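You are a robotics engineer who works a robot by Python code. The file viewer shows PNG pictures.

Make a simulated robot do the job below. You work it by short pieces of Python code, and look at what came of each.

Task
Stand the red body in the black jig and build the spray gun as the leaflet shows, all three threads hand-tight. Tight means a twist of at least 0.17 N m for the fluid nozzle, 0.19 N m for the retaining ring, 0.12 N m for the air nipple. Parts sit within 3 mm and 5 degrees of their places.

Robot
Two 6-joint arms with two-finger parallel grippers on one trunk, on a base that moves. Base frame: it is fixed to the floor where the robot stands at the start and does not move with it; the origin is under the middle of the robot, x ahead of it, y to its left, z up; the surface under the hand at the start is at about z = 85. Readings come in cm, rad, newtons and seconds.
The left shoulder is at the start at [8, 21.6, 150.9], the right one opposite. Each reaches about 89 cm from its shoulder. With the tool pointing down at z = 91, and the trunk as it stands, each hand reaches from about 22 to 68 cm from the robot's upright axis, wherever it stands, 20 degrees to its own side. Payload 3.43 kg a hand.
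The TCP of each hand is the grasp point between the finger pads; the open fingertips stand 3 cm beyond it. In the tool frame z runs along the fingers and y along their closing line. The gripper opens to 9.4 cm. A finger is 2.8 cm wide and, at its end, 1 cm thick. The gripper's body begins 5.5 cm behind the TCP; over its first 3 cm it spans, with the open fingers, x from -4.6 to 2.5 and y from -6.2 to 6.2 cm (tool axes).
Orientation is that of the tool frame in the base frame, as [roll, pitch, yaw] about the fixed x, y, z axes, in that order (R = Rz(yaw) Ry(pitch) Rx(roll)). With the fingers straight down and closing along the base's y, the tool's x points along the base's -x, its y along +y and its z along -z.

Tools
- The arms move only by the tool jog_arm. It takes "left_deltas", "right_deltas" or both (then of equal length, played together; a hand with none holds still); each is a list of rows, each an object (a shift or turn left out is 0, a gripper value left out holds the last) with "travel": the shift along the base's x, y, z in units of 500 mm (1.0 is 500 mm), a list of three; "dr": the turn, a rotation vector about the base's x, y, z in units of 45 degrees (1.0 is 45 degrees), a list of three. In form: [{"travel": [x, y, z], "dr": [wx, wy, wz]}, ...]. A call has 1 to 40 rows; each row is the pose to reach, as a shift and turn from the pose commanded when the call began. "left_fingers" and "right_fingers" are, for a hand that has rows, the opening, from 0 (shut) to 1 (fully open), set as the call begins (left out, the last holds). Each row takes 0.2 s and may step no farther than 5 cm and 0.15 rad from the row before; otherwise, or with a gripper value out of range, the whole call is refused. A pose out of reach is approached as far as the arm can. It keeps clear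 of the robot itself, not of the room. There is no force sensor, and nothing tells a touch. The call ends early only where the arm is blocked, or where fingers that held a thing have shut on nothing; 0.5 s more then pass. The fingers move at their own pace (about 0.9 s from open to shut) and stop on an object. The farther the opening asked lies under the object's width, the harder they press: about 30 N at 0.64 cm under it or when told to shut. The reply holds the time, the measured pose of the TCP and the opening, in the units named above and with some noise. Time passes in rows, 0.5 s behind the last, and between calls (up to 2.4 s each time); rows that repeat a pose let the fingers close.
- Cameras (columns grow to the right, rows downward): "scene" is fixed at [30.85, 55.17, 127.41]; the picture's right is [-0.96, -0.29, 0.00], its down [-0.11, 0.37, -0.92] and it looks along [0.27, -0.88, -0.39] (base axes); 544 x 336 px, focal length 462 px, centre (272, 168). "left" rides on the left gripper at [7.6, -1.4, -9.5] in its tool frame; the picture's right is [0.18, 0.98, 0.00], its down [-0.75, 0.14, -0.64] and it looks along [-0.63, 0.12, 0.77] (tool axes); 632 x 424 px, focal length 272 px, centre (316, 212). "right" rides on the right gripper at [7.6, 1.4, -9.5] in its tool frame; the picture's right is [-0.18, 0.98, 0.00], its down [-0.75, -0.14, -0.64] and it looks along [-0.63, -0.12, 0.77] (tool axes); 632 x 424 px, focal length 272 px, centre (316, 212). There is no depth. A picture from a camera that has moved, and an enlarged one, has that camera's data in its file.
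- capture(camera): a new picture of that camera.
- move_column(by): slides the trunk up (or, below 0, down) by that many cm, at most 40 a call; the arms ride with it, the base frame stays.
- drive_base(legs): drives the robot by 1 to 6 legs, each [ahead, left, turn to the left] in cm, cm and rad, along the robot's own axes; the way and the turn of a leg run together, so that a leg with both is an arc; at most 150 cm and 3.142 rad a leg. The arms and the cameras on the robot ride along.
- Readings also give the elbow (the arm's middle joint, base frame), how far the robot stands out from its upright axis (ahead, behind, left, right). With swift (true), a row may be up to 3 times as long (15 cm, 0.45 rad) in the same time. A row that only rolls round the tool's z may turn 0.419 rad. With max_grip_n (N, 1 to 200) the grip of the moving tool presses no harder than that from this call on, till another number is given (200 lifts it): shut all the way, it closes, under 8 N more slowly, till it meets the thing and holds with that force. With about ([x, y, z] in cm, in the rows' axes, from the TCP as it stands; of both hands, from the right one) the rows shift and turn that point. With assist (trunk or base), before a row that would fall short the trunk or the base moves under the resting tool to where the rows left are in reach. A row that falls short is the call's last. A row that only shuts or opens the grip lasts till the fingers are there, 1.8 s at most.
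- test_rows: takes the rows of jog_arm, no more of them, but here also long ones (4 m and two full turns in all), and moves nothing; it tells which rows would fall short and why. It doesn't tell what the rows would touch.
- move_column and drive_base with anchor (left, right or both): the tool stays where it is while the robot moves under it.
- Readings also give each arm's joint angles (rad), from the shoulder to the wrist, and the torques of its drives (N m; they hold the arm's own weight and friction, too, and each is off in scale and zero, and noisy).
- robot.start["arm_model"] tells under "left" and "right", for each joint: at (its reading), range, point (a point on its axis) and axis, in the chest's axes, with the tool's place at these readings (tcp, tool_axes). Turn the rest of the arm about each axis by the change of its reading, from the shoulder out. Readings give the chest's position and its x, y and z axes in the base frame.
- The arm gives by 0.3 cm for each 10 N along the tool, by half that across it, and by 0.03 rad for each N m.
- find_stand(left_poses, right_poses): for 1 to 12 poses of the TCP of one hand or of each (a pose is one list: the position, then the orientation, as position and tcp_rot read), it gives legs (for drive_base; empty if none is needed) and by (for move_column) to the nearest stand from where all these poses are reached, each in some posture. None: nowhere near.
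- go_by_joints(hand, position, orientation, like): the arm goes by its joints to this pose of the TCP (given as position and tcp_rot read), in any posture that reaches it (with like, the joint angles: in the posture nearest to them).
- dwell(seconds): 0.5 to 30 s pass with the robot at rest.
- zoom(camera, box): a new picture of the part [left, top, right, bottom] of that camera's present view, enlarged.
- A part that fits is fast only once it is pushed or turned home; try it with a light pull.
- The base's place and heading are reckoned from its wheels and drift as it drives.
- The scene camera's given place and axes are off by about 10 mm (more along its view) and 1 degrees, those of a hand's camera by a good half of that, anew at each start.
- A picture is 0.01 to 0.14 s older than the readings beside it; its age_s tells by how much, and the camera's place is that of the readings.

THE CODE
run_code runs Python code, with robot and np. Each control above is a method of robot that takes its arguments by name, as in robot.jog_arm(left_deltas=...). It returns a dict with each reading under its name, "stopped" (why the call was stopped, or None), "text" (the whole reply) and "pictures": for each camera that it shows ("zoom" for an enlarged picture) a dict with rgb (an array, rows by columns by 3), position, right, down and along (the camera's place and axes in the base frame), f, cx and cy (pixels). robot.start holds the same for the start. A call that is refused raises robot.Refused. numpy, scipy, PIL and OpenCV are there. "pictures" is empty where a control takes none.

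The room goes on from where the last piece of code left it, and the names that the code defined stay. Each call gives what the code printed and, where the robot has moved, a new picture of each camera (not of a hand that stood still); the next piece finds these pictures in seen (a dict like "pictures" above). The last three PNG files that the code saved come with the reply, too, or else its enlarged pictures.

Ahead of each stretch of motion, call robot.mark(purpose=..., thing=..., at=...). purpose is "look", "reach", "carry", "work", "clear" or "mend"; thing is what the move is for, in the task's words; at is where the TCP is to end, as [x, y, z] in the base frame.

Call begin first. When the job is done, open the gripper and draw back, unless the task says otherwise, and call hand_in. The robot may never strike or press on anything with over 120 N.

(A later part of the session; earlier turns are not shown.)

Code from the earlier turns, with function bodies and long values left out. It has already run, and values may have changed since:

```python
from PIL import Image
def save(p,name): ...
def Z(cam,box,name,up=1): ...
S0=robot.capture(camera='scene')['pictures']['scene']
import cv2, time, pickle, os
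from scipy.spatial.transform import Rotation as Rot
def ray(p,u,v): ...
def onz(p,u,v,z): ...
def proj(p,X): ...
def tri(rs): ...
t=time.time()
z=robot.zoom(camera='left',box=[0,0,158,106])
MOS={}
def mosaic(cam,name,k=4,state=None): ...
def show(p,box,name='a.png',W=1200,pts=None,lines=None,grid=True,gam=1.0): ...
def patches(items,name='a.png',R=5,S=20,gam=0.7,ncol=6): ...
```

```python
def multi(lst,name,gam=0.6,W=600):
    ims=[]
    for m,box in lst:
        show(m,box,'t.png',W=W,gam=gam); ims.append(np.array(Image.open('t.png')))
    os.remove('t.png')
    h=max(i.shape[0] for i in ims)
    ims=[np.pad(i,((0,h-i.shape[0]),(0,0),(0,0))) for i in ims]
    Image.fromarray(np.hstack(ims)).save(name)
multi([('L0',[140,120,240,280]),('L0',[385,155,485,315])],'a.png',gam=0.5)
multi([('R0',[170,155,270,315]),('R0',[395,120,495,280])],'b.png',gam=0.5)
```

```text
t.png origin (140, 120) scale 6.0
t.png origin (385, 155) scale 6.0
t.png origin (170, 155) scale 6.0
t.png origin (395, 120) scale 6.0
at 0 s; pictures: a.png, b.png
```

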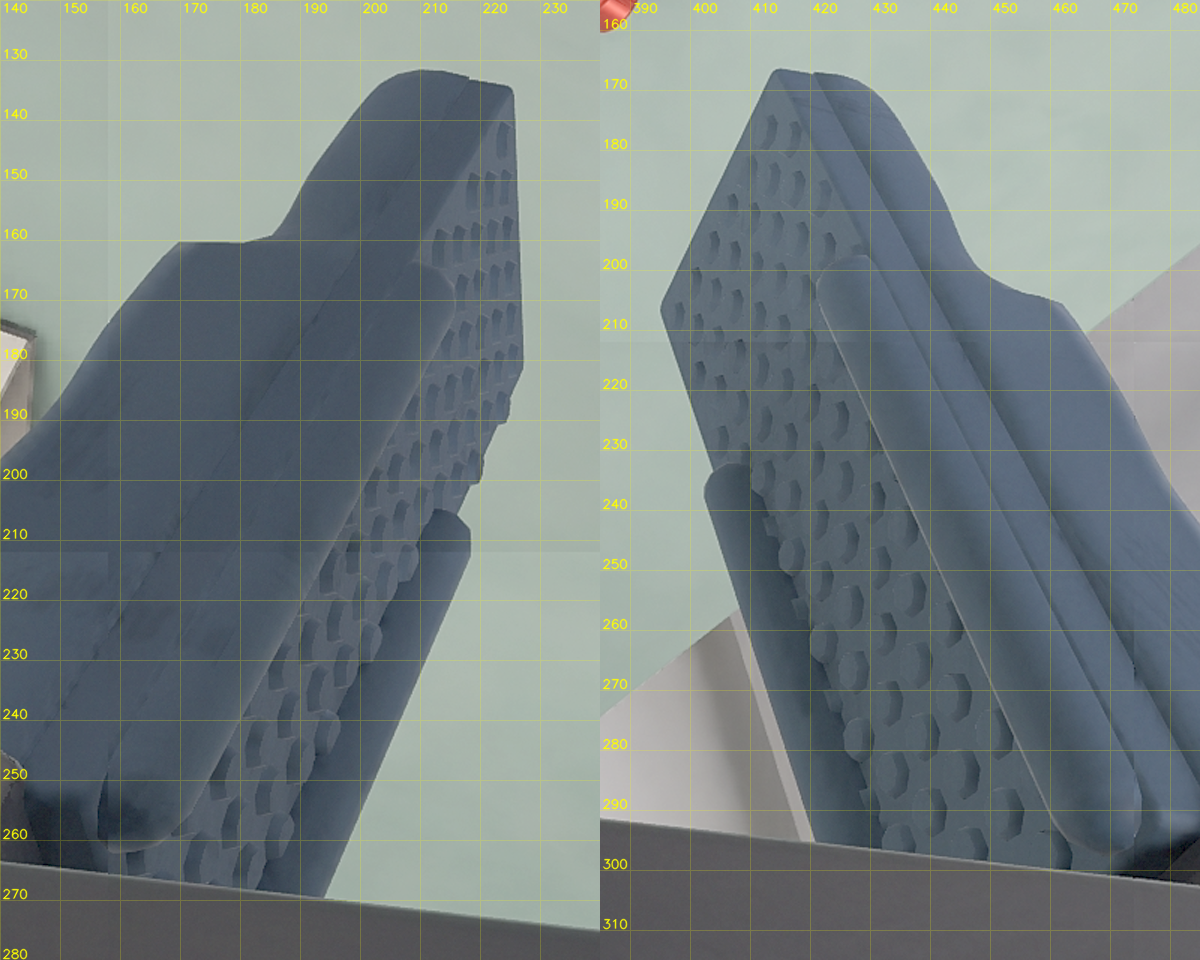

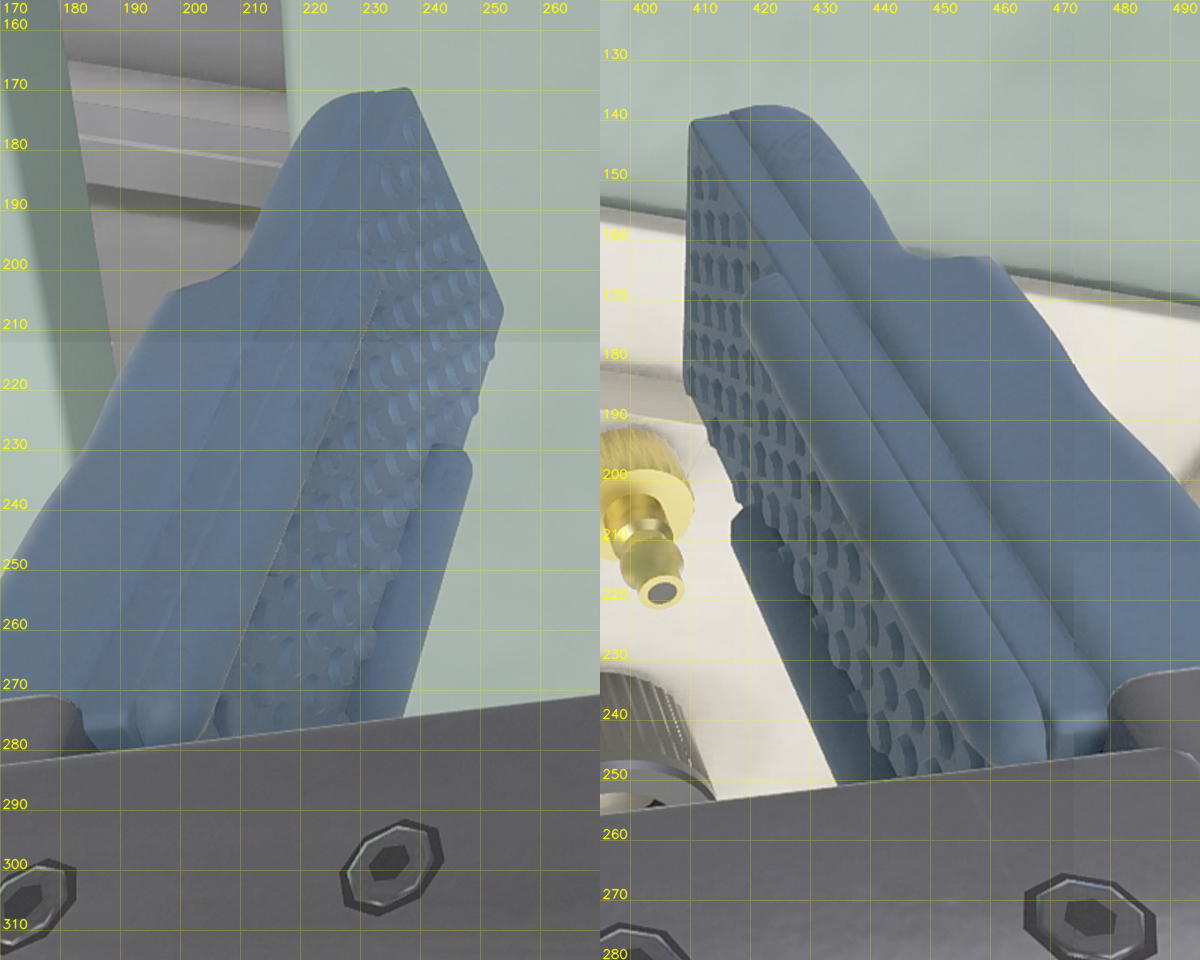

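```python
show('R0',[325,140,632,310],'a.png',W=1535,gam=0.7)
patches([('g1','L0',141.5,301),('g2','L0',235,309.7),('g3','L0',435.8,329.8),('g4','L0',509.5,337),
('g1','R0',174,305.5),('g2','R0',234.8,298.7),('g3','R0',400.5,281),('g4','R0',476.6,272.9),
('g1','S0',247,37.4),('g2','S0',242.7,38.6),('g3','S0',231,42.4),('g4','S0',225.7,44)],'b.png',R=7,S=20,ncol=4)
show('S0',[415,70,475,125],'c.png',W=900,gam=0.6)
```

```text
a.png origin (325, 140) scale 5.0
c.png origin (415, 70) scale 15.0
at 0 s; pictures: a.png, b.png, c.png
```

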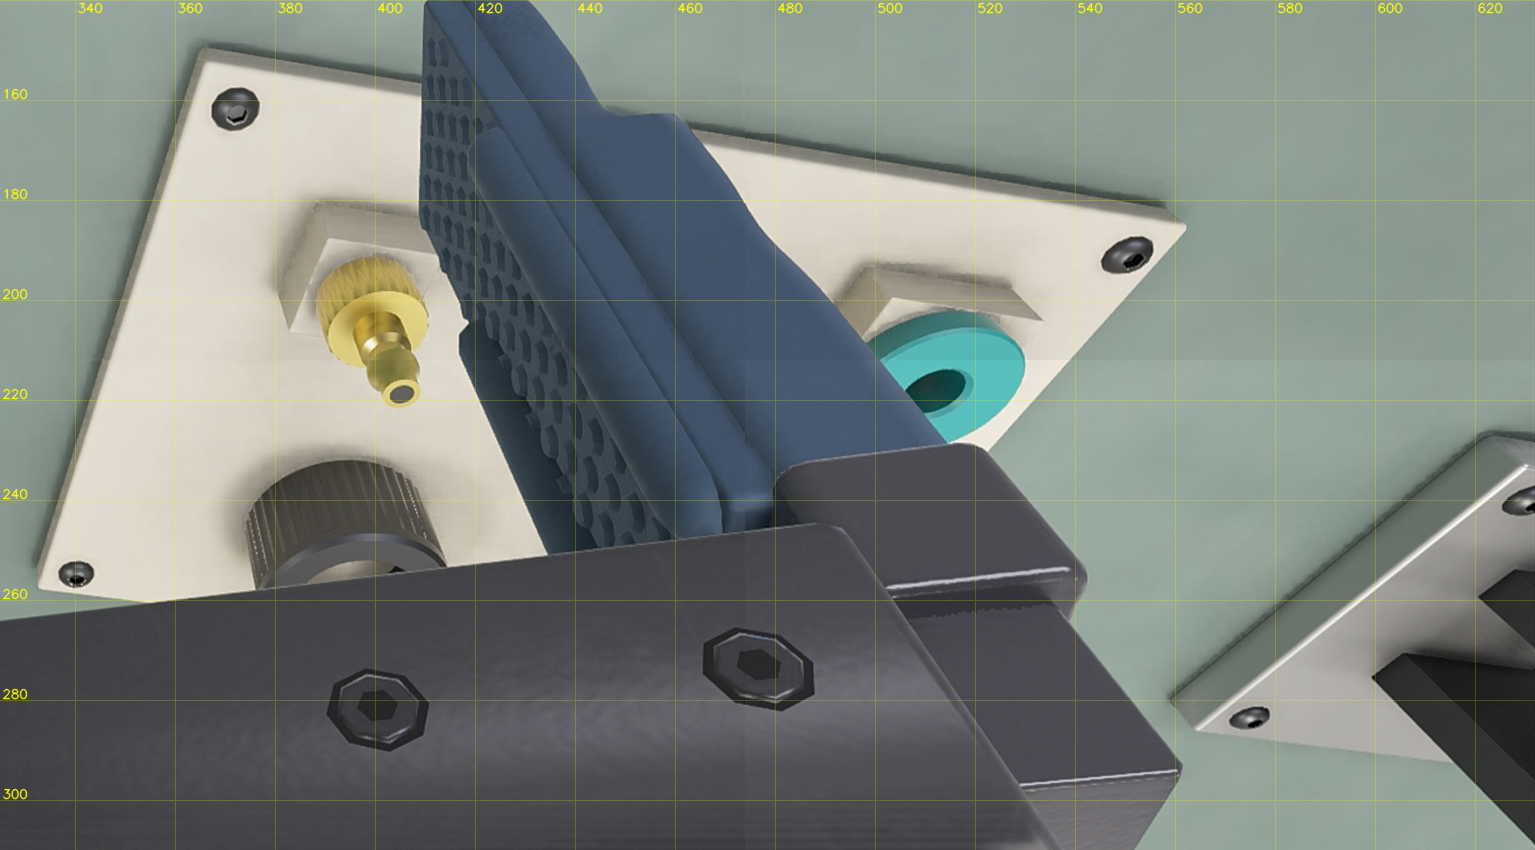

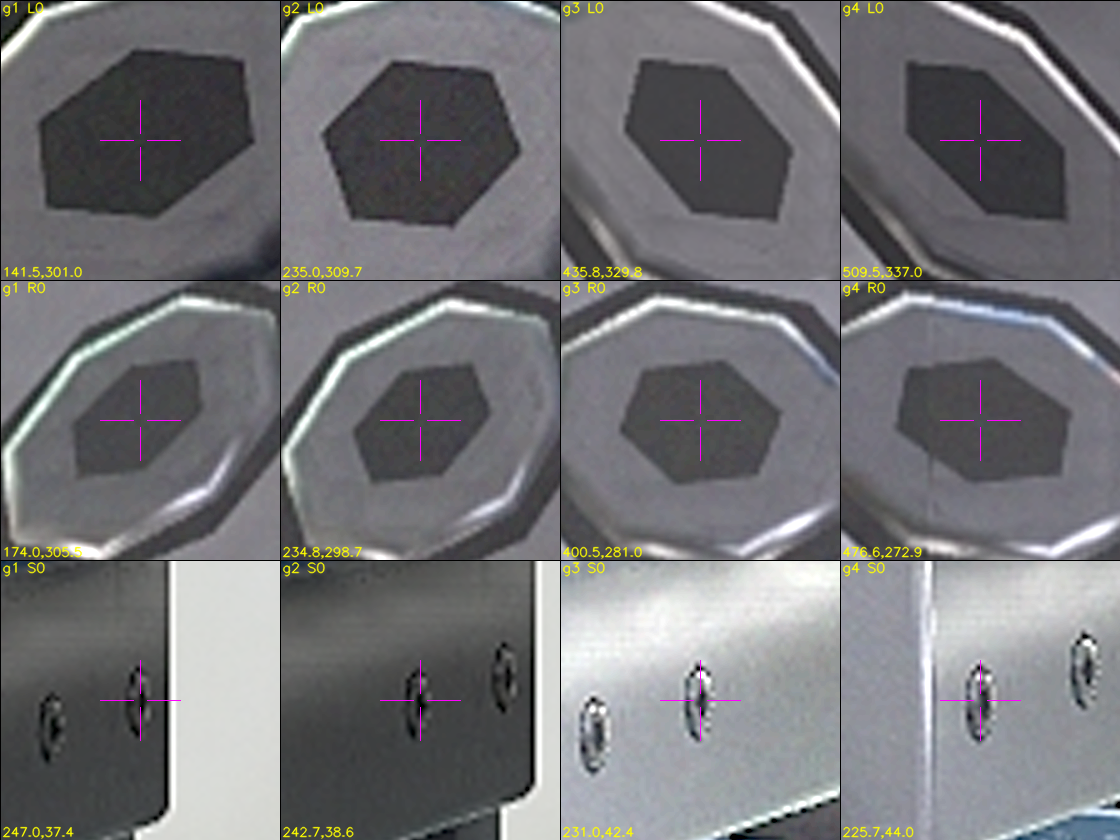

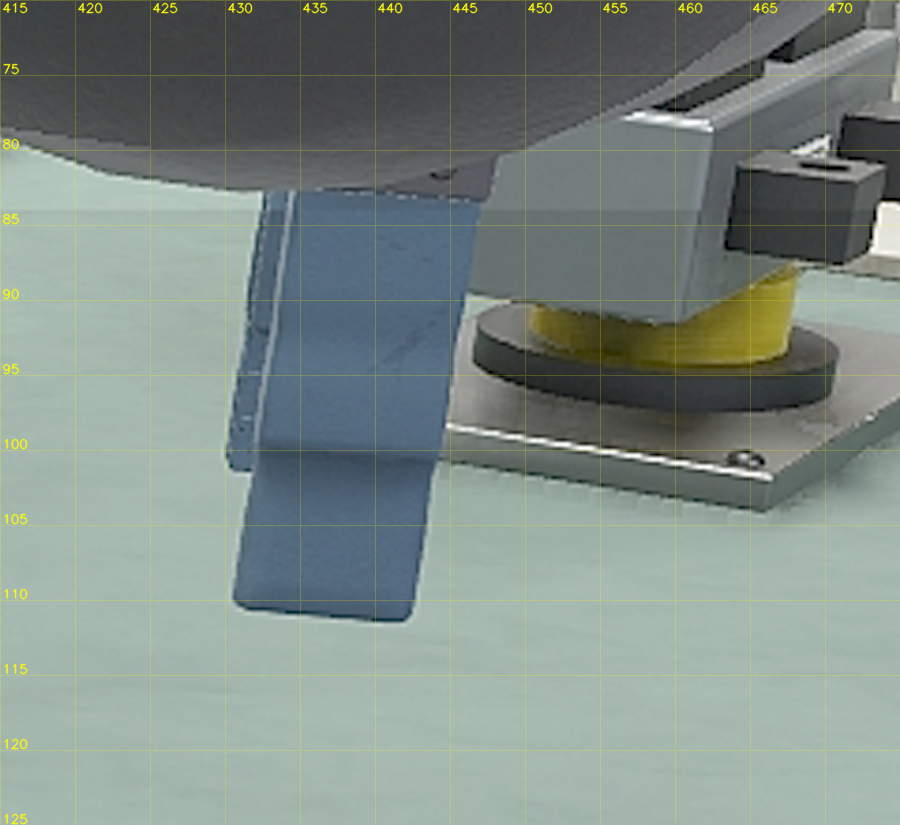

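```python
from scipy.optimize import least_squares
def orth(M):
    U,_,Vt=np.linalg.svd(M); return U@Vt
def rv(v): return cv2.Rodrigues(np.asarray(v,float))[0]
def Rz(a): c,s=np.cos(a),np.sin(a); return np.array([[c,-s,0],[s,c,0],[0,0,1.]])
def Ry(a): c,s=np.cos(a),np.sin(a); return np.array([[c,0,s],[0,1,0],[-s,0,c]])
def Rx(a): c,s=np.cos(a),np.sin(a); return np.array([[1,0,0],[0,c,-s],[0,s,c]])
MNT={'left':(np.array([7.58,-1.43,-9.52]),orth(np.array([[.1843,.9829,0],[-.754,.1419,-.6414],[-.6305,.1180,.7672]]).T)),
     'right':(np.array([7.58,1.43,-9.52]),orth(np.array([[-.1843,.9829,0],[-.754,-.1419,-.6414],[-.6305,-.1180,.7672]]).T))}
def camR(p): return orth(np.array([p['right'],p['down'],p['along']]).T)
def handpose(p):
    t,R=MNT[p['cam']]; Rh=camR(p)@R.T; return np.array(p['position'])-Rh@t,Rh
P={};PR={}
def par(n,v,sd=None,mu=None):
    v=np.atleast_1d(np.array(v,float)); P[n]=v.copy()
    PR[n]=(v.copy() if mu is None else np.atleast_1d(np.array(mu,float)), np.ones(len(v))*(50. if sd is None else np.array(sd,float)))
par('c_scene',np.zeros(6),[1,1,1.5,.02,.02,.02]);par('c_left',np.zeros(6),[.7,.7,1,.012,.012,.012]);par('c_right',np.zeros(6),[.7,.7,1,.012,.012,.012])
for c in('scene','left','right'): par('f_'+c,[0,0],[0.003,0.002])
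def HP(m,Q=P):
    p=MOS[m]
    if 'hp' not in p: p['hp']=handpose(p)
    t,R=p['hp']
    if 'h_'+m in P: e=Q['h_'+m]; return t+e[:3],rv(e[3:])@R
    return t,R
def CAM(m,Q=P):
    p=MOS[m]; e=Q['c_'+p['cam']]
    if p['cam']=='scene':
        if 'R0' not in p: p['R0']=camR(p)
        R=p['R0']; t=p['position']
    else:
        th,Rh=HP(m,Q); tm,Rm=MNT[p['cam']]; R=Rh@Rm; t=th+Rh@tm
    return t+R@e[:3],R@rv(e[3:]),p['f']*(1+Q['f_'+p['cam']][0]),Q['f_'+p['cam']][1]
def PJ(m,X,Q=P,C=None):
    t,R,f,k1=C or CAM(m,Q);p=MOS[m];Y=(np.asarray(X,float)-t)@R;n=Y[...,:2]/Y[...,2:]
    n=n*(1+k1*(n*n).sum(-1,keepdims=True))
    return n*f+[p['cx'],p['cy']]
def RAY(m,u,v):
    t,R,f,k1=CAM(m);p=MOS[m];n0=np.array([u-p['cx'],v-p['cy']])/f;n=n0
    for _ in range(5): n=n0/(1+k1*n@n)
    d=R@np.r_[n,1];return t,d/np.linalg.norm(d)
def ONP(m,u,v,n,c):
    o,d=RAY(m,u,v);n=np.array(n,float);return o+d*(c-o@n)/(d@n)
def ONZ(m,u,v,z): return ONP(m,u,v,[0,0,1],z)
PT={};OBS={}
def addview(m):
    if MOS[m]['cam']!='scene' and 'h_'+m not in P: par('h_'+m,np.zeros(6),[.03]*3+[.001]*3)
def ob(m,org,s,sd=0.2,**kw):
    addview(m)
    for n,(x,y) in kw.items(): OBS[(m,n)]=(np.array([org[0]+x/s,org[1]+y/s]),sd)
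def free(n,X):
    par('p_'+n,X); PT[n]=lambda Q,m,n=n:Q['p_'+n]
class Rec(dict):
    def __init__(s,d): s.d=d; s.k=set()
    def __getitem__(s,k): s.k.add(k); return s.d[k]
def solve(it=8,verbose=True):
    for (m,n) in list(OBS):
        if n not in PT:
            ms=[q for q in OBS if q[1]==n]
            if len(ms)>1: free(n,tri([RAY(q[0],*OBS[q][0]) for q in ms])[0])
    keys=[q for q in OBS if q[1] in PT]
    idx={};N=0
    for k in P: idx[k]=N;N+=len(P[k])
    def res(q,Q): return (PJ(q[0],PT[q[1]](Q,q[0]),Q)-OBS[q][0])/OBS[q][1]
    fs=[(lambda Q,q=q:res(q,Q)) for q in keys]+list(EXTRA.values())
    for _ in range(it):
        H=np.zeros((N,N));g=np.zeros(N);rr=[]
        for k in P:
            i=np.arange(idx[k],idx[k]+len(P[k]));w=1/PR[k][1]**2;H[i,i]+=w;g[i]+=w*(P[k]-PR[k][0])
        for f in fs:
            rec=Rec(P);r0=np.atleast_1d(f(rec));rr.append(r0);I=[];J=[]
            for k in rec.k:
                for j in range(len(P[k])):
                    P[k][j]+=1e-5;J.append((np.atleast_1d(f(P))-r0)/1e-5);P[k][j]-=1e-5;I.append(idx[k]+j)
            J=np.array(J);w=1/np.sqrt(1+(r0/2)**2);H[np.ix_(I,I)]+=(J*w)@J.T;g[I]+=(J*w)@r0
        d=-np.linalg.solve(H,g)
        for k in P: P[k]+=d[idx[k]:idx[k]+len(P[k])]
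        if np.abs(d).max()<2e-4: break
    C=np.linalg.inv(H);global SD;SD={k:np.sqrt(np.diag(C)[idx[k]:idx[k]+len(P[k])]) for k in P}
    if verbose:
        print('rms',np.sqrt(np.mean(np.concatenate(rr)**2)),'n',len(rr))
        for q,r in zip(keys+list(EXTRA),rr):
            if np.abs(r).max()>2.5: print('  big',q,r*OBS[q][1] if q in OBS else np.sqrt(np.mean(r**2)))
EXTRA={}
def pp(*ks):
    for k in ks: print(k,P[k],'+-',SD[k])
# jig model
par('zt',85,1);par('jig',[54,-28,np.deg2rad(-112)]);par('jp',[9,5,1]);par('js',[8,4,.1]);par('jl',[-5,1,1,1.8,6]);par('jt',[3,7,1,1.8,13]);par('jc',[.2,.25])
for i,v in enumerate([(-4,4.5),(0,4),(5,11),(6,12.5)]): par('pin%d'%(i+1),v)
def JW(x,Q=P): j=Q['jig']; return np.asarray(x,float)@Rz(j[2]).T+np.array([j[0],j[1],Q['zt'][0]+Q['jp'][2]])
def WJ(X): return (np.asarray(X,float)-JW([0,0,0]))@Rz(P['jig'][2])
for sx,a in((-1,'m'),(1,'p')):
  for sy,b in((-1,'m'),(1,'p')):
    PT['js'+a+b]=lambda Q,m,sx=sx,sy=sy:JW(Q['js']*[sx,sy,1],Q)
    PT['jpt'+a+b]=lambda Q,m,sx=sx,sy=sy:JW(Q['jp']*[sx,sy,0],Q)
    PT['jpb'+a+b]=lambda Q,m,sx=sx,sy=sy:JW(Q['jp']*[sx,sy,-1],Q)
for w in 'lt':
  for e in(0,1):
    for sy,b in((-1,'n'),(1,'f')):
      for kind in('to','ti','ch','bo','bi'):
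        def f(Q,m,w=w,e=e,sy=sy,kind=kind):
            v=Q['j'+w];c=Q['jc']
            y,z={'to':(v[3],v[4]),'ti':(v[2]+c[0],v[4]),'ch':(v[2],v[4]-c[1]),'bo':(v[3],0),'bi':(v[2],0)}[kind]
            return JW([v[e],sy*y,z],Q)
        PT[f'{w}{b}{e}{kind}']=f
for i in range(1,5):
  for sy,b in((-1,'n'),(1,'f')):
    PT[f'pin{i}{b}']=lambda Q,m,i=i,sy=sy:JW([Q['pin%d'%i][0],sy*(Q['jl' if i<3 else 'jt'][3]+.05),Q['pin%d'%i][1]],Q)
ob('S0',(220,110),8.333,jsmp=(130,748),jsmm=(424,860),jspm=(867,598),jptmp=(76,757),jptmm=(432,892),jptpm=(916,602),jpbmp=(76,796),jpbmm=(432,935),jpbpm=(915,638),
 lf0to=(263,479),lf0ti=(292,486),lf0ch=(300,501),lf0bo=(264,743),lf0bi=(299,755),lf1to=(434,402),lf1ti=(461,408),lf1ch=(468,422),
 ln0to=(415,525),ln0ti=(386,516),ln0bo=(411,797),ln0bi=(375,783),ln1to=(582,443),ln1ti=(555,436),ln1bo=(575,704),
 tf0to=(528,116),tf0ti=(555,122),tf1to=(633,77),tf1ti=(659,82),tn0to=(680,152),tn0ti=(650,146),tn1to=(782,111),tn1ti=(754,105),tn0bo=(661,656),tn0bi=(624,645),tn1bo=(757,602),
 pin1n=(445,581),pin2n=(566,534),pin3n=(733,216),pin4n=(761,147))
ob('L0',(20,0),7,jsmp=(1038,574),jsmm=(1164,35),jptmp=(1084,647),jptmm=(1245,8),lf0to=(695,481),lf0ti=(699,425),lf0ch=(716,397),lf0bo=(924,376),lf0bi=(935,313),lf1to=(139,191),lf1ti=(136,126),lf1ch=(158,98),
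 ln0to=(734,144),ln0ti=(728,212),ln0ch=(740,229),ln0bo=(976,91),ln0bi=(965,165),pin1n=(721,71))
ob('R0',(325,140),5,jspp=(1250,717),jptpp=(1195,730),jpbpp=(1171,699),jptpm=(1527,465),tf1bo=(1372,678),tf1bi=(1404,653),tn1bi=(1478,597),tn1bo=(1514,570))
# tray
par('tray',[40,-57,np.deg2rad(-112)]);par('tp',[9,7,.5]);par('ts',[8,6,.1])
def TW(x,Q=P): j=Q['tray']; return np.asarray(x,float)@Rz(j[2]).T+np.array([j[0],j[1],Q['zt'][0]+Q['tp'][2]])
for sx,a in((-1,'m'),(1,'p')):
  for sy,b in((-1,'m'),(1,'p')):
    PT['ts'+a+b]=lambda Q,m,sx=sx,sy=sy:TW(Q['ts']*[sx,sy,1],Q)
    PT['tpt'+a+b]=lambda Q,m,sx=sx,sy=sy:TW(Q['tp']*[sx,sy,0],Q)
    PT['tpb'+a+b]=lambda Q,m,sx=sx,sy=sy:TW(Q['tp']*[sx,sy,-1],Q)
ob('S0',(312,122),12,tsmp=(119,407),tsmm=(728,570),tspm=(1136,307),tptmp=(62,413),tptmm=(750,602),tptpm=(1187,311),tpbmp=(62,441),tpbmm=(749,632),niptop=(961,123),tealtop=(679,400),noztip=(833,185))
ob('R0',(325,140),5,tspm=(235,109),tspp=(76,574),tsmm=(1127,255),tptpm=(205,61),tptpp=(37,588),tptmm=(1188,227),niptop=(401,393),tealtop=(934,391))
# gripper points (tool frame)
par('gs',[2.4,2,3.7,-6.5],[1,1,1,1]);par('gt',[1.1,0,3.0],[.3,.05,.05])
def toolpt(n,Q,w):
    if n[0]=='g': g=Q['gs']; return np.array([g[0],{'1':-g[2],'2':-g[1],'3':g[1],'4':g[2]}[n[1]],g[3]])
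    g=Q['gt']; return np.array([g[0]*(1 if n[1]=='p' else -1),(w/2+g[1])*(1 if n[2]=='p' else -1),g[2]])
MOS['S0']['with']={'L':'L0','R':'R0'};MOS['L0']['w']=9.4;MOS['R0']['w']=9.4
for h in 'LR':
  for n in('g1','g2','g3','g4','tpp','tpm','tmp','tmm'):
    def f(Q,m,h=h,n=n):
        hv=m if m[0]==h else MOS[m]['with'][h]
        t,R=HP(hv,Q); return t+R@toolpt(n,Q,MOS[hv]['w'])
    PT[h+n]=f
ob('L0',(0,0),1,Lg1=(141.8,300.65),Lg2=(235.05,309.9),Lg3=(436.2,329.8),Lg4=(509.8,337),Ltpm=(225.6,134.3),Ltmm=(227.3,181.5),Ltpp=(414,166),Ltmp=(394.9,206.5))
ob('R0',(0,0),1,Rg1=(173.9,305.45),Rg2=(234.9,298.85),Rg3=(400.55,281.1),Rg4=(476.75,272.9),Rtpm=(238.3,169.2),Rtmm=(254,206.5),Rtpp=(410,140),Rtmp=(408.8,184.5))
ob('S0',(0,0),1,Lg1=(247.05,37.4),Lg2=(242.7,38.75),Lg3=(231.05,42.4),Lg4=(225.8,44.05))
ob('S0',(175,0),8,sd=.3,Ltmm=(406,794),Ltpm=(552,806))
ob('S0',(415,70),15,sd=.3,Rtmm=(225,470))
solve(15);pp(*[k for k in P if not k.startswith('h_')]);print(np.rad2deg(P['jig'][2]),np.rad2deg(P['tray'][2]))
```

```text
rms 0.827979225236578 n 106
  big ('R0', 'jptpm') [0.044 0.549]
  big ('R0', 'Rtmp') [-0.033 -1.153]
  big ('S0', 'Ltpm') [-1.332 -0.163]
c_scene [-0.916  0.462 -1.236  0.007  0.003 -0.014] +- [0.097 0.113 0.265 0.001 0.001 0.001]
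c_left [ 0.014 -0.293  0.049 -0.014 -0.009  0.   ] +- [0.013 0.038 0.067 0.001 0.001 0.001]
c_right [-0.352  0.122 -1.281  0.01  -0.011 -0.002] +- [0.012 0.038 0.075 0.001 0.001 0.001]
f_scene [-0.001 -0.   ] +- [0.003 0.002]
f_left [ 0.001 -0.   ] +- [0.002 0.001]
f_right [ 0.002 -0.001] +- [0.002 0.001]
zt [85.047] +- [0.076]
jig [ 54.426 -28.292  -1.937] +- [0.041 0.044 0.001]
jp [10.449  5.436  1.144] +- [0.021 0.013 0.021]
js [9.497 4.495 0.053] +- [0.023 0.014 0.021]
jl [-7.164 -0.623  1.168  2.277  6.991] +- [0.02  0.027 0.009 0.009 0.02 ]
jt [ 3.059  7.546  1.172  2.271 13.471] +- [0.034 0.029 0.015 0.014 0.03 ]
jc [0.28  0.356] +- [0.012 0.018]
pin1 [-6.082  5.178] +- [0.029 0.043]
pin2 [-1.28   4.852] +- [0.073 0.053]
pin3 [ 5.484 11.232] +- [0.083 0.054]
pin4 [ 6.618 12.754] +- [0.085 0.054]
tray [ 40.4   -59.372  -1.936] +- [0.044 0.04  0.001]
tp [10.968  7.973  0.635] +- [0.02  0.019 0.033]
ts [10.098  7.107  0.112] +- [0.02  0.019 0.023]
gs [ 2.469  2.175  3.962 -6.424] +- [0.026 0.014 0.025 0.06 ]
gt [1.386 0.093 3.001] +- [0.007 0.017 0.05 ]
p_niptop [ 34.338 -64.015  90.329] +- [0.056 0.038 0.081]
p_tealtop [ 38.955 -51.867  87.585] +- [0.052 0.048 0.077]
-110.97837011228708 -110.92357200090683
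at 0 s; pictures: none, as the robot has not moved
```

```python
show('S0',[125,207,220,295],'a.png',gam=0.55)
show('L0',[260,78,410,168],'b.png',W=1500,gam=0.7)
```

```text
a.png origin (125, 207) scale 11.364
b.png origin (260, 78) scale 10.0
at 0 s; pictures: a.png, b.png
```

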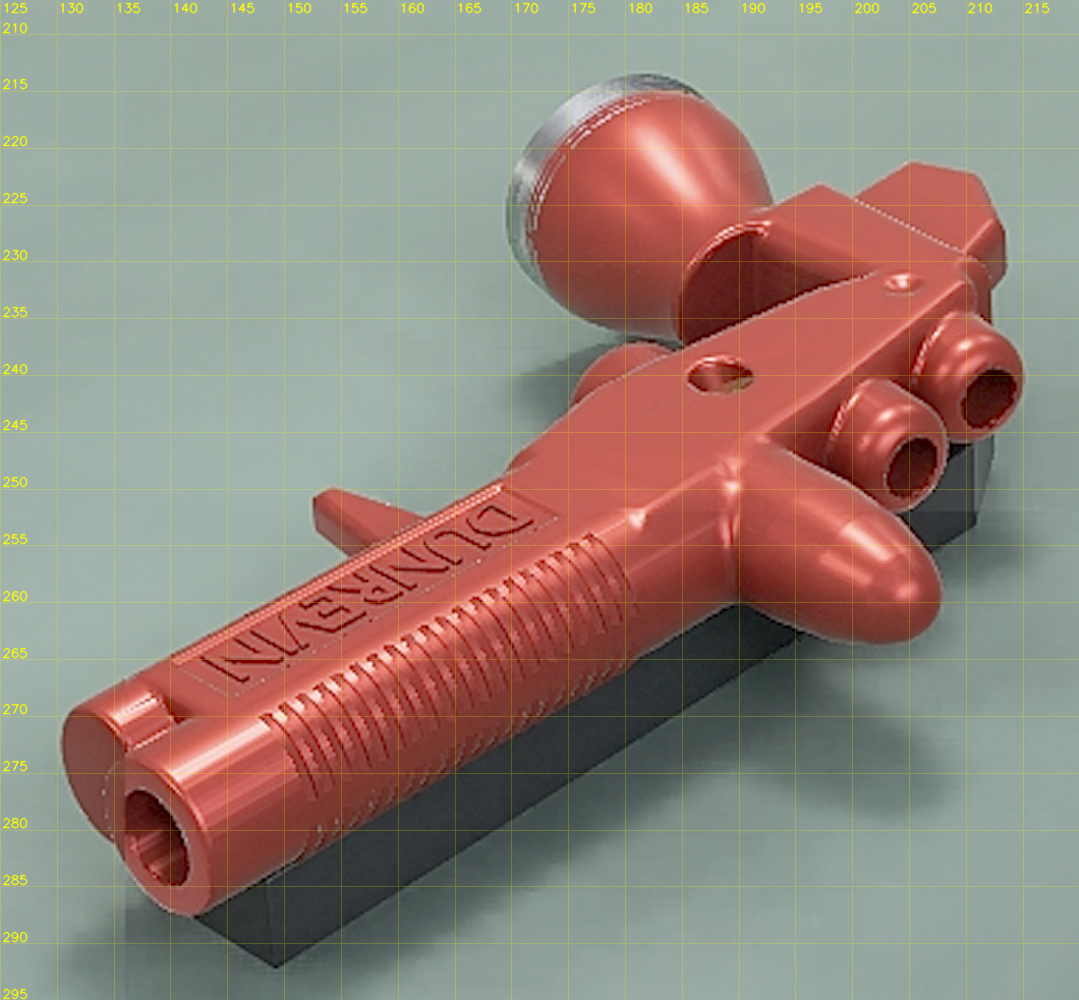

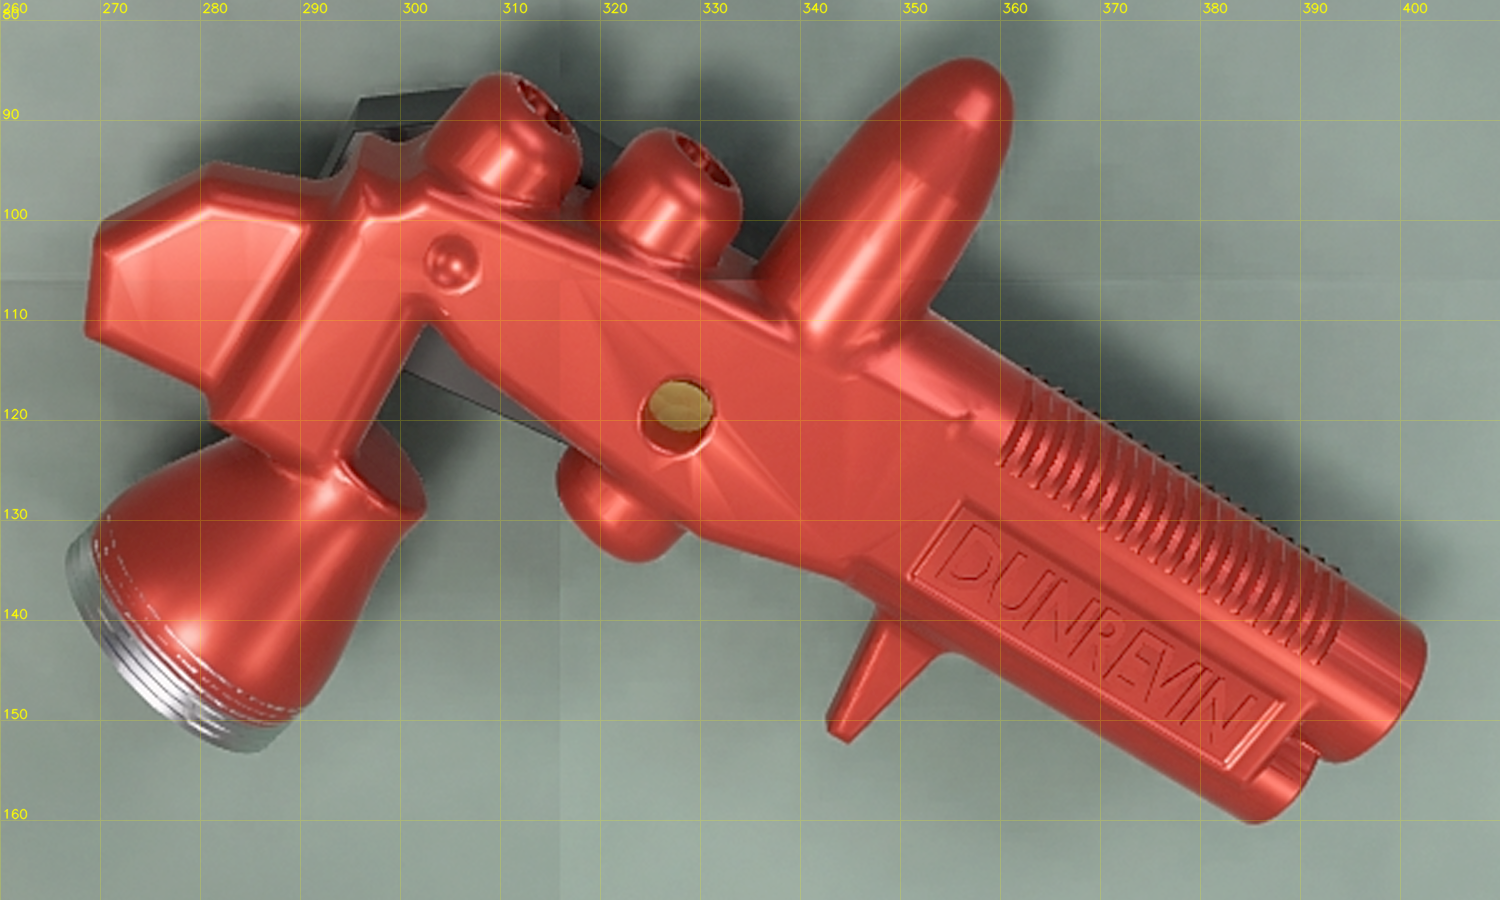

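```python
ob('S0',(125,207),11.364,sd=.3,b_hole=(720,375),b_dimple=(903,283),b_boss1=(989,398),b_boss2=(912,470),b_D1=(533,512),b_D2=(501,500),b_N1=(199,655),b_N2=(242,681))
ob('L0',(260,78),10,sd=.3,b_hole=(678,418),b_dimple=(453,264),b_boss1=(545,108),b_boss2=(705,162),b_D1=(973,525),b_D2=(939,571),b_N1=(1219,745),b_N2=(1257,701))
solve();pp(*[k for k in P if k.startswith('p_b')])
def ortho(m,O,ex,ey,xr,yr,s=60,name='a.png',gam=.7,pts=None,lines=None,step=1,ret=False):
    p=MOS[m];k=p['k'];off=np.array(p.get('off',(0,0)))
    xs=np.arange(xr[0],xr[1],1/s)+.5/s;ys=np.arange(yr[1],yr[0],-1/s)-.5/s
    X=np.array(O)+xs[None,:,None]*np.array(ex)+ys[:,None,None]*np.array(ey)
    uv=((PJ(m,X)-off)*k-0.5).astype(np.float32)
    im=cv2.remap(p['img'],uv[...,0],uv[...,1],cv2.INTER_CUBIC)
    if ret=='raw': return im
    im=(255*(im/255.)**gam).astype(np.uint8);ov=im.copy()
    if step:
      gx=np.arange(np.ceil(xr[0]/step)*step,xr[1],step);gy=np.arange(np.ceil(yr[0]/step)*step,yr[1],step)
      for x in gx: c=int((x-xr[0])*s);cv2.line(ov,(c,0),(c,im.shape[0]),(255,255,0),1)
      for y in gy: c=int((yr[1]-y)*s);cv2.line(ov,(0,c),(im.shape[1],c),(255,255,0),1)
      im=cv2.addWeighted(ov,.25,im,.75,0)
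      for x in gx: cv2.putText(im,'%g'%round(x,2),(int((x-xr[0])*s)+2,12),0,.42,(255,255,0),1,cv2.LINE_AA)
      for y in gy: cv2.putText(im,'%g'%round(y,2),(2,int((yr[1]-y)*s)-2),0,.42,(255,255,0),1,cv2.LINE_AA)
    f=lambda q:(int(((q[0]-xr[0])*s-.5)*16),int(((yr[1]-q[1])*s-.5)*16))
    for q in (pts if pts is not None else []): cv2.circle(im,f(q),int(q[2]*s*16) if len(q)>2 else 48,(0,255,255),1,cv2.LINE_AA,4)
    for L in (lines or []):
        for a,c in zip(L[:-1],L[1:]): cv2.line(im,f(a),f(c),(0,255,0),1,cv2.LINE_AA,4)
    if ret: return im
    Image.fromarray(im).save(name)
zm=(P['p_b_boss1'][2]+P['p_b_boss2'][2])/2
print(zm, ONZ('S0',125+157/11.364,207+835/11.364,zm), ONZ('S0',125+276/11.364,207+967/11.364,85.05),ONZ('S0',125+976/11.364,207+522/11.364,85.05))
ortho('L0',[0,0,zm],[0,-1,0],[1,0,0],(-12,12),(55,72),s=55)
```

```text
rms 0.7779137058494665 n 122
  big ('R0', 'jptpm') [0.042 0.55 ]
  big ('R0', 'Rtmp') [-0.034 -1.157]
  big ('S0', 'Ltpm') [-1.322 -0.161]
p_b_hole [62.232 -0.652 88.613] +- [0.058 0.055 0.097]
p_b_dimple [60.84  -3.767 88.624] +- [0.056 0.053 0.098]
p_b_boss1 [59.168 -2.928 87.501] +- [0.054 0.053 0.099]
p_b_boss2 [59.441 -0.866 87.478] +- [0.054 0.054 0.098]
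p_b_D1 [62.927  3.425 88.688] +- [0.058 0.058 0.096]
p_b_D2 [63.615  3.162 88.608] +- [0.06  0.058 0.097]
p_b_N1 [65.425  7.66  88.624] +- [0.062 0.063 0.097]
p_b_N2 [64.671  7.944 88.596] +- [0.061 0.063 0.097]
87.48939003400932 [64.839  9.822 87.489] [63.926  8.932 85.05 ] [59.657 -3.362 85.05 ]
at 0 s; pictures: a.png
```

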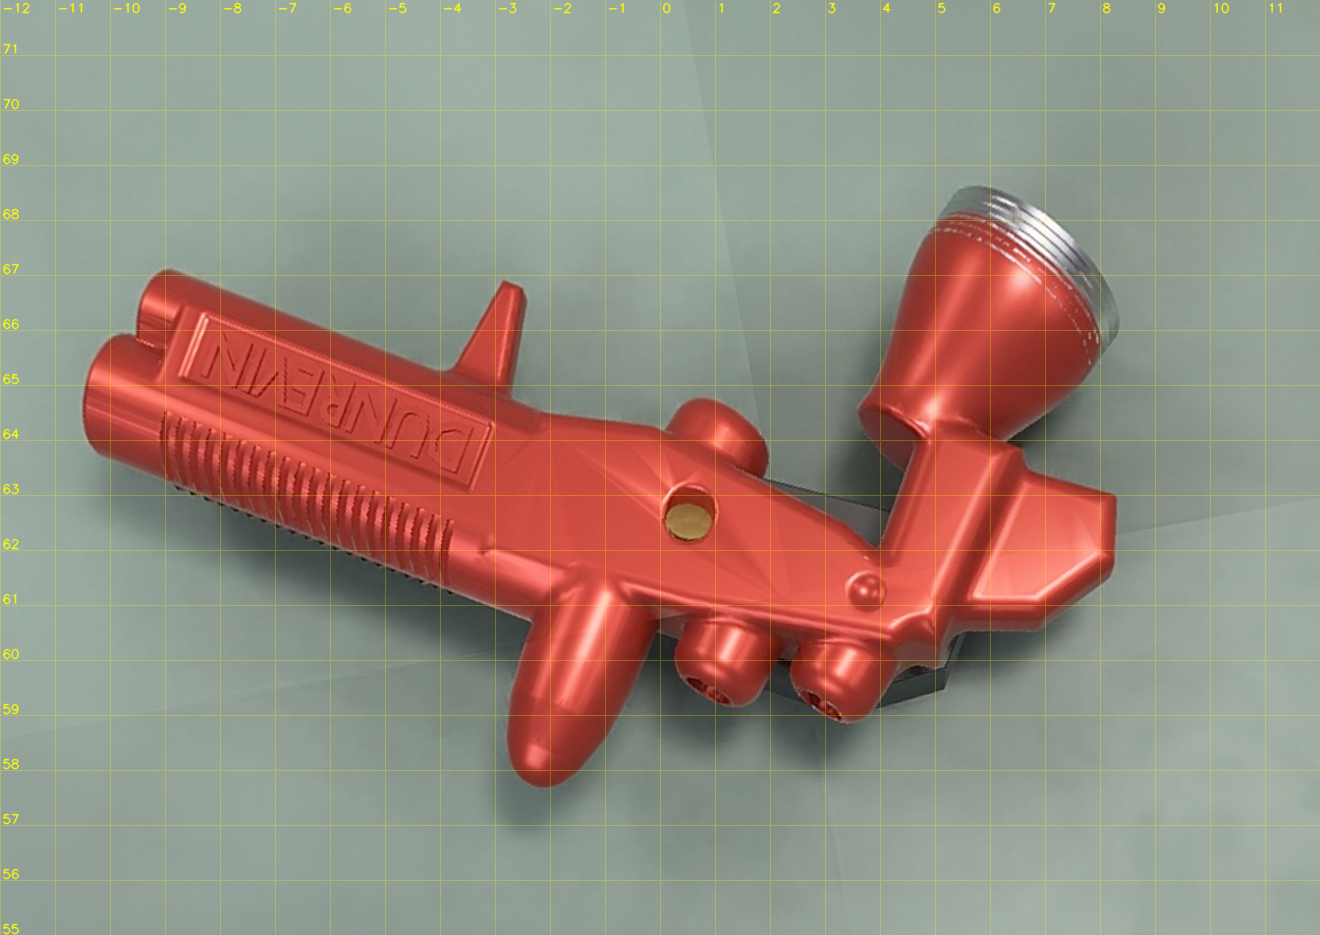

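```python
# body frame = jig frame when seated. picture coords (a,b)=(-y,x)
def dline(p,A,B):
    A=np.array(A);B=np.array(B);d=(B-A)/np.linalg.norm(B-A);return d[0]*(p-A)[1]-d[1]*(p-A)[0]
def topic(q,x): c,s=np.cos(x[2]),np.sin(x[2]); return np.array([[c,s],[-s,c]])@np.array(q)+x[:2]
rp=0.4
def rr(x):
    p=[topic(P['pin%d'%i],x) for i in(1,2,3,4)]
    return [dline(p[0],(-10,63.72),(-2.35,60.76))+rp, dline(p[1],(-2.33,60.6),(-2.73,59.2))+rp, dline(p[2],(5.5,60.75),(6.95,60.75))+rp, dline(p[3],(6.95,60.75),(8.22,61.88))+rp]
s=least_squares(rr,[-4,54,.6]);print(s.x,np.rad2deg(s.x[2]),s.fun);bx=s.x
def picW(q): return np.array([q[1],-q[0],zm])
O=picW(topic([0,0],bx));ex=picW(topic([1,0],bx))-O;ez=picW(topic([0,1],bx))-O
def jiglines():
    return [[(v[0],0),(v[0],v[4]),(v[1],v[4]),(v[1],0)] for v in(P['jl'],P['jt'])]+[[(-10.45,-1.14),(-10.45,0),(10.45,0)]]
ortho('L0',O,ex,ez,(-12,10),(-1.5,19),s=50,pts=[(*P['pin%d'%i],rp) for i in(1,2,3,4)],lines=jiglines())
```

```text
[-4.951 54.358  0.615] 35.2380473467159 [-0.006 -0.011  0.017 -0.02 ]
at 0 s; pictures: a.png
```

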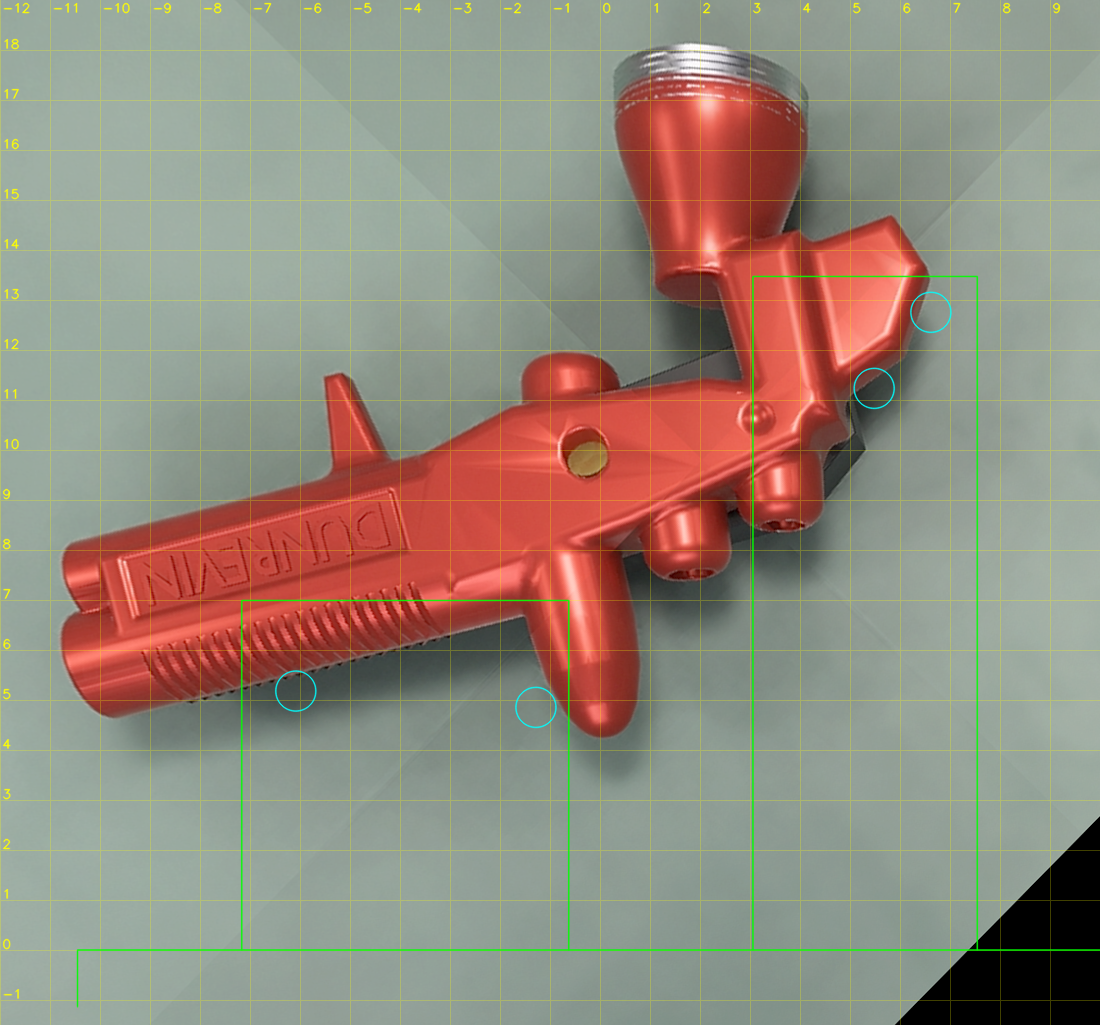

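```python
AM=robot.start['arm_model']
def FK(h,q,chest=(0,0,150.86),yaw=0,full=False):
    m=AM[h];R=np.eye(3);t=np.zeros(3);pts=[];axs=[]
    for i in range(7):
        a=np.array(m['axis'][i]);p=np.array(m['point'][i]);pts.append(R@p+t);axs.append(R@a)
        Ri=rv(a*(q[i]-m['at'][i]));t=t+R@(p-Ri@p);R=R@Ri
    B=Rz(yaw);c=np.array(chest)
    T=B@(R@np.array(m['tcp'])+t)+c;RR=B@R@orth(np.array(m['tool_axes']).T)
    return (T,RR,np.array(pts)@B.T+c,np.array(axs)@B.T) if full else (T,RR)
def logR(R): return Rot.from_matrix(R).as_rotvec()
def IK(h,p,R,q0,chest=(0,0,150.86),yaw=0,clip=True):
    q=np.array(q0,float);rg=np.array(AM[h]['range'])
    for _ in range(80):
        T,RR,pts,axs=FK(h,q,chest,yaw,True)
        e=np.r_[p-T,30*logR(R@RR.T)]
        if np.linalg.norm(e)<.005: break
        J=np.vstack([np.cross(axs,T-pts).T,30*axs.T])
        d=J.T@np.linalg.solve(J@J.T+.3*np.eye(6),e);d*=min(1,.3/np.abs(d).max());q+=d
        if clip: q=np.clip(q,rg[:,0],rg[:,1])
        else: q[3]=max(q[3],.1)
    return q,np.linalg.norm(e)
def margin(h,q):
    rg=np.array(AM[h]['range']);m=np.minimum(q-rg[:,0],rg[:,1]-q);m[2]=9;return m.min()
# body lying pose: columns = body axes in world
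RB0=np.array([ex,np.cross(ez,ex),ez]).T;tB0=O.copy();print(RB0,tB0)
ha=bx[2]-np.arctan2(63.72-60.76,7.65);print('handle angle',np.rad2deg(ha))
es=np.array([np.cos(ha),0,np.sin(ha)]);en=np.array([-np.sin(ha),0,np.cos(ha)])
ortho('L0',O,RB0@es,RB0@en,(-11,1),(5,13),s=100,lines=[[(np.array([x,0,z])@es,np.array([x,0,z])@en) for x,z in L] for L in jiglines()])
qL=np.array(robot.start['left_joint angles']);qR=np.array(robot.start['right_joint angles'])
RJ=Rz(P['jig'][2])
for sg in(1,-1):
  for tilt in(0,12):
    zt=rv(es*np.deg2rad(-tilt))@np.array([0,1.,0]);Rg=np.array([sg*es,np.cross(zt,sg*es),zt]).T
    g=-7.7*es+8.6*en-1.4*zt
    for dz in(0,-10,-20):
        ch=(0,0,150.86+dz)
        q1,e1=IK('left',tB0+RB0@g,RB0@Rg,qL,ch);q=q1
        for s in np.linspace(0,1,8):
            Ri=rv(s*logR(RJ@RB0.T))@RB0@Rg;pi=(1-s)*(tB0+RB0@g)+s*(JW(g)+[0,0,7]);q,e=IK('left',pi,Ri,q,ch)
        q2,e2=IK('left',JW(g),RJ@Rg,q,ch)
        print(sg,tilt,dz,q1,round(e1,2),q2,round(e2,2),FK('left',q2,ch,full=True)[2][[3,5]].round(0).tolist())
```

```text
[[-0.577  0.     0.817]
 [-0.817 -0.    -0.577]
 [ 0.    -1.     0.   ]] [54.358  4.951 87.489]
handle angle 14.085192675903254
1 0 0 [-0.216  0.792  0.     0.345 -0.    -1.134  1.418] 3.53 [-0.855  0.671  0.     0.035 -2.62  -1.048  3.002] 47.03 [[25.0, 2.0, 125.0], [36.0, -11.0, 98.0]]
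1 0 -10 [-0.216  0.753  0.     0.695 -0.    -1.448  1.418] 0.0 [-0.845  0.365  0.     0.809 -2.209 -0.61   3.002] 33.65 [[19.0, 9.0, 108.0], [37.0, -12.0, 93.0]]
1 0 -20 [-0.216  0.722  0.     1.066 -0.    -1.789  1.418] 0.0 [-0.844  0.251  0.     1.31  -1.589 -0.478  3.002] 12.18 [[16.0, 12.0, 97.0], [37.0, -12.0, 93.0]]
1 12 0 [-0.227  0.826  0.     0.335 -0.027 -1.358  1.436] 7.43 [-0.821  0.504  0.     0.388 -2.437 -0.597  3.002] 41.43 [[22.0, 6.0, 121.0], [37.0, -10.0, 98.0]]
1 12 -10 [-0.227  0.943  0.     0.338 -0.028 -1.486  1.434] 2.49 [-0.817  0.289  0.     1.076 -1.534 -0.391  3.002] 13.09 [[17.0, 11.0, 107.0], [38.0, -11.0, 97.0]]
1 12 -20 [-0.227  0.928  0.     0.657 -0.03  -1.793  1.425] 0.0 [-0.817  0.241  0.     1.461 -0.874 -0.52   2.711] 0.0 [[16.0, 13.0, 97.0], [38.0, -11.0, 97.0]]
-1 0 0 [-0.216  0.937  0.     0.035 -0.    -0.968 -1.724] 3.41 [-1.     0.267  0.     1.25  -2.862  0.628 -2.811] 62.0 [[15.0, 11.0, 117.0], [32.0, -16.0, 111.0]]
-1 0 -10 [-0.216  0.753  0.     0.694 -0.    -1.447 -1.724] 0.0 [-0.844  0.367  0.     0.806 -2.213 -0.612  0.986] 0.0 [[19.0, 9.0, 108.0], [37.0, -12.0, 93.0]]
-1 0 -20 [-0.216  0.723  0.     1.066 -0.    -1.789 -1.724] 0.0 [-0.844  0.251  0.     1.31  -1.591 -0.478  0.268] 0.0 [[16.0, 12.0, 97.0], [37.0, -12.0, 93.0]]
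-1 12 0 [-0.227  0.826  0.     0.335 -0.027 -1.358 -1.705] 7.43 [-0.816  0.46   0.     0.489 -2.39  -0.53   1.235] 1.57 [[21.0, 7.0, 120.0], [38.0, -10.0, 99.0]]
-1 12 -10 [-0.227  1.085  0.     0.035 -0.029 -1.324 -1.703] 2.35 [-0.903  0.274  0.     1.522 -2.862  0.928 -3.002] 52.52 [[16.0, 11.0, 107.0], [36.0, -14.0, 110.0]]
-1 12 -20 [-0.227  0.929  0.     0.656 -0.03  -1.793 -1.716] 0.0 [-0.817  0.241  0.     1.461 -0.874 -0.519 -0.431] 0.0 [[16.0, 13.0, 97.0], [38.0, -11.0, 97.0]]
at 0 s; pictures: a.png
```

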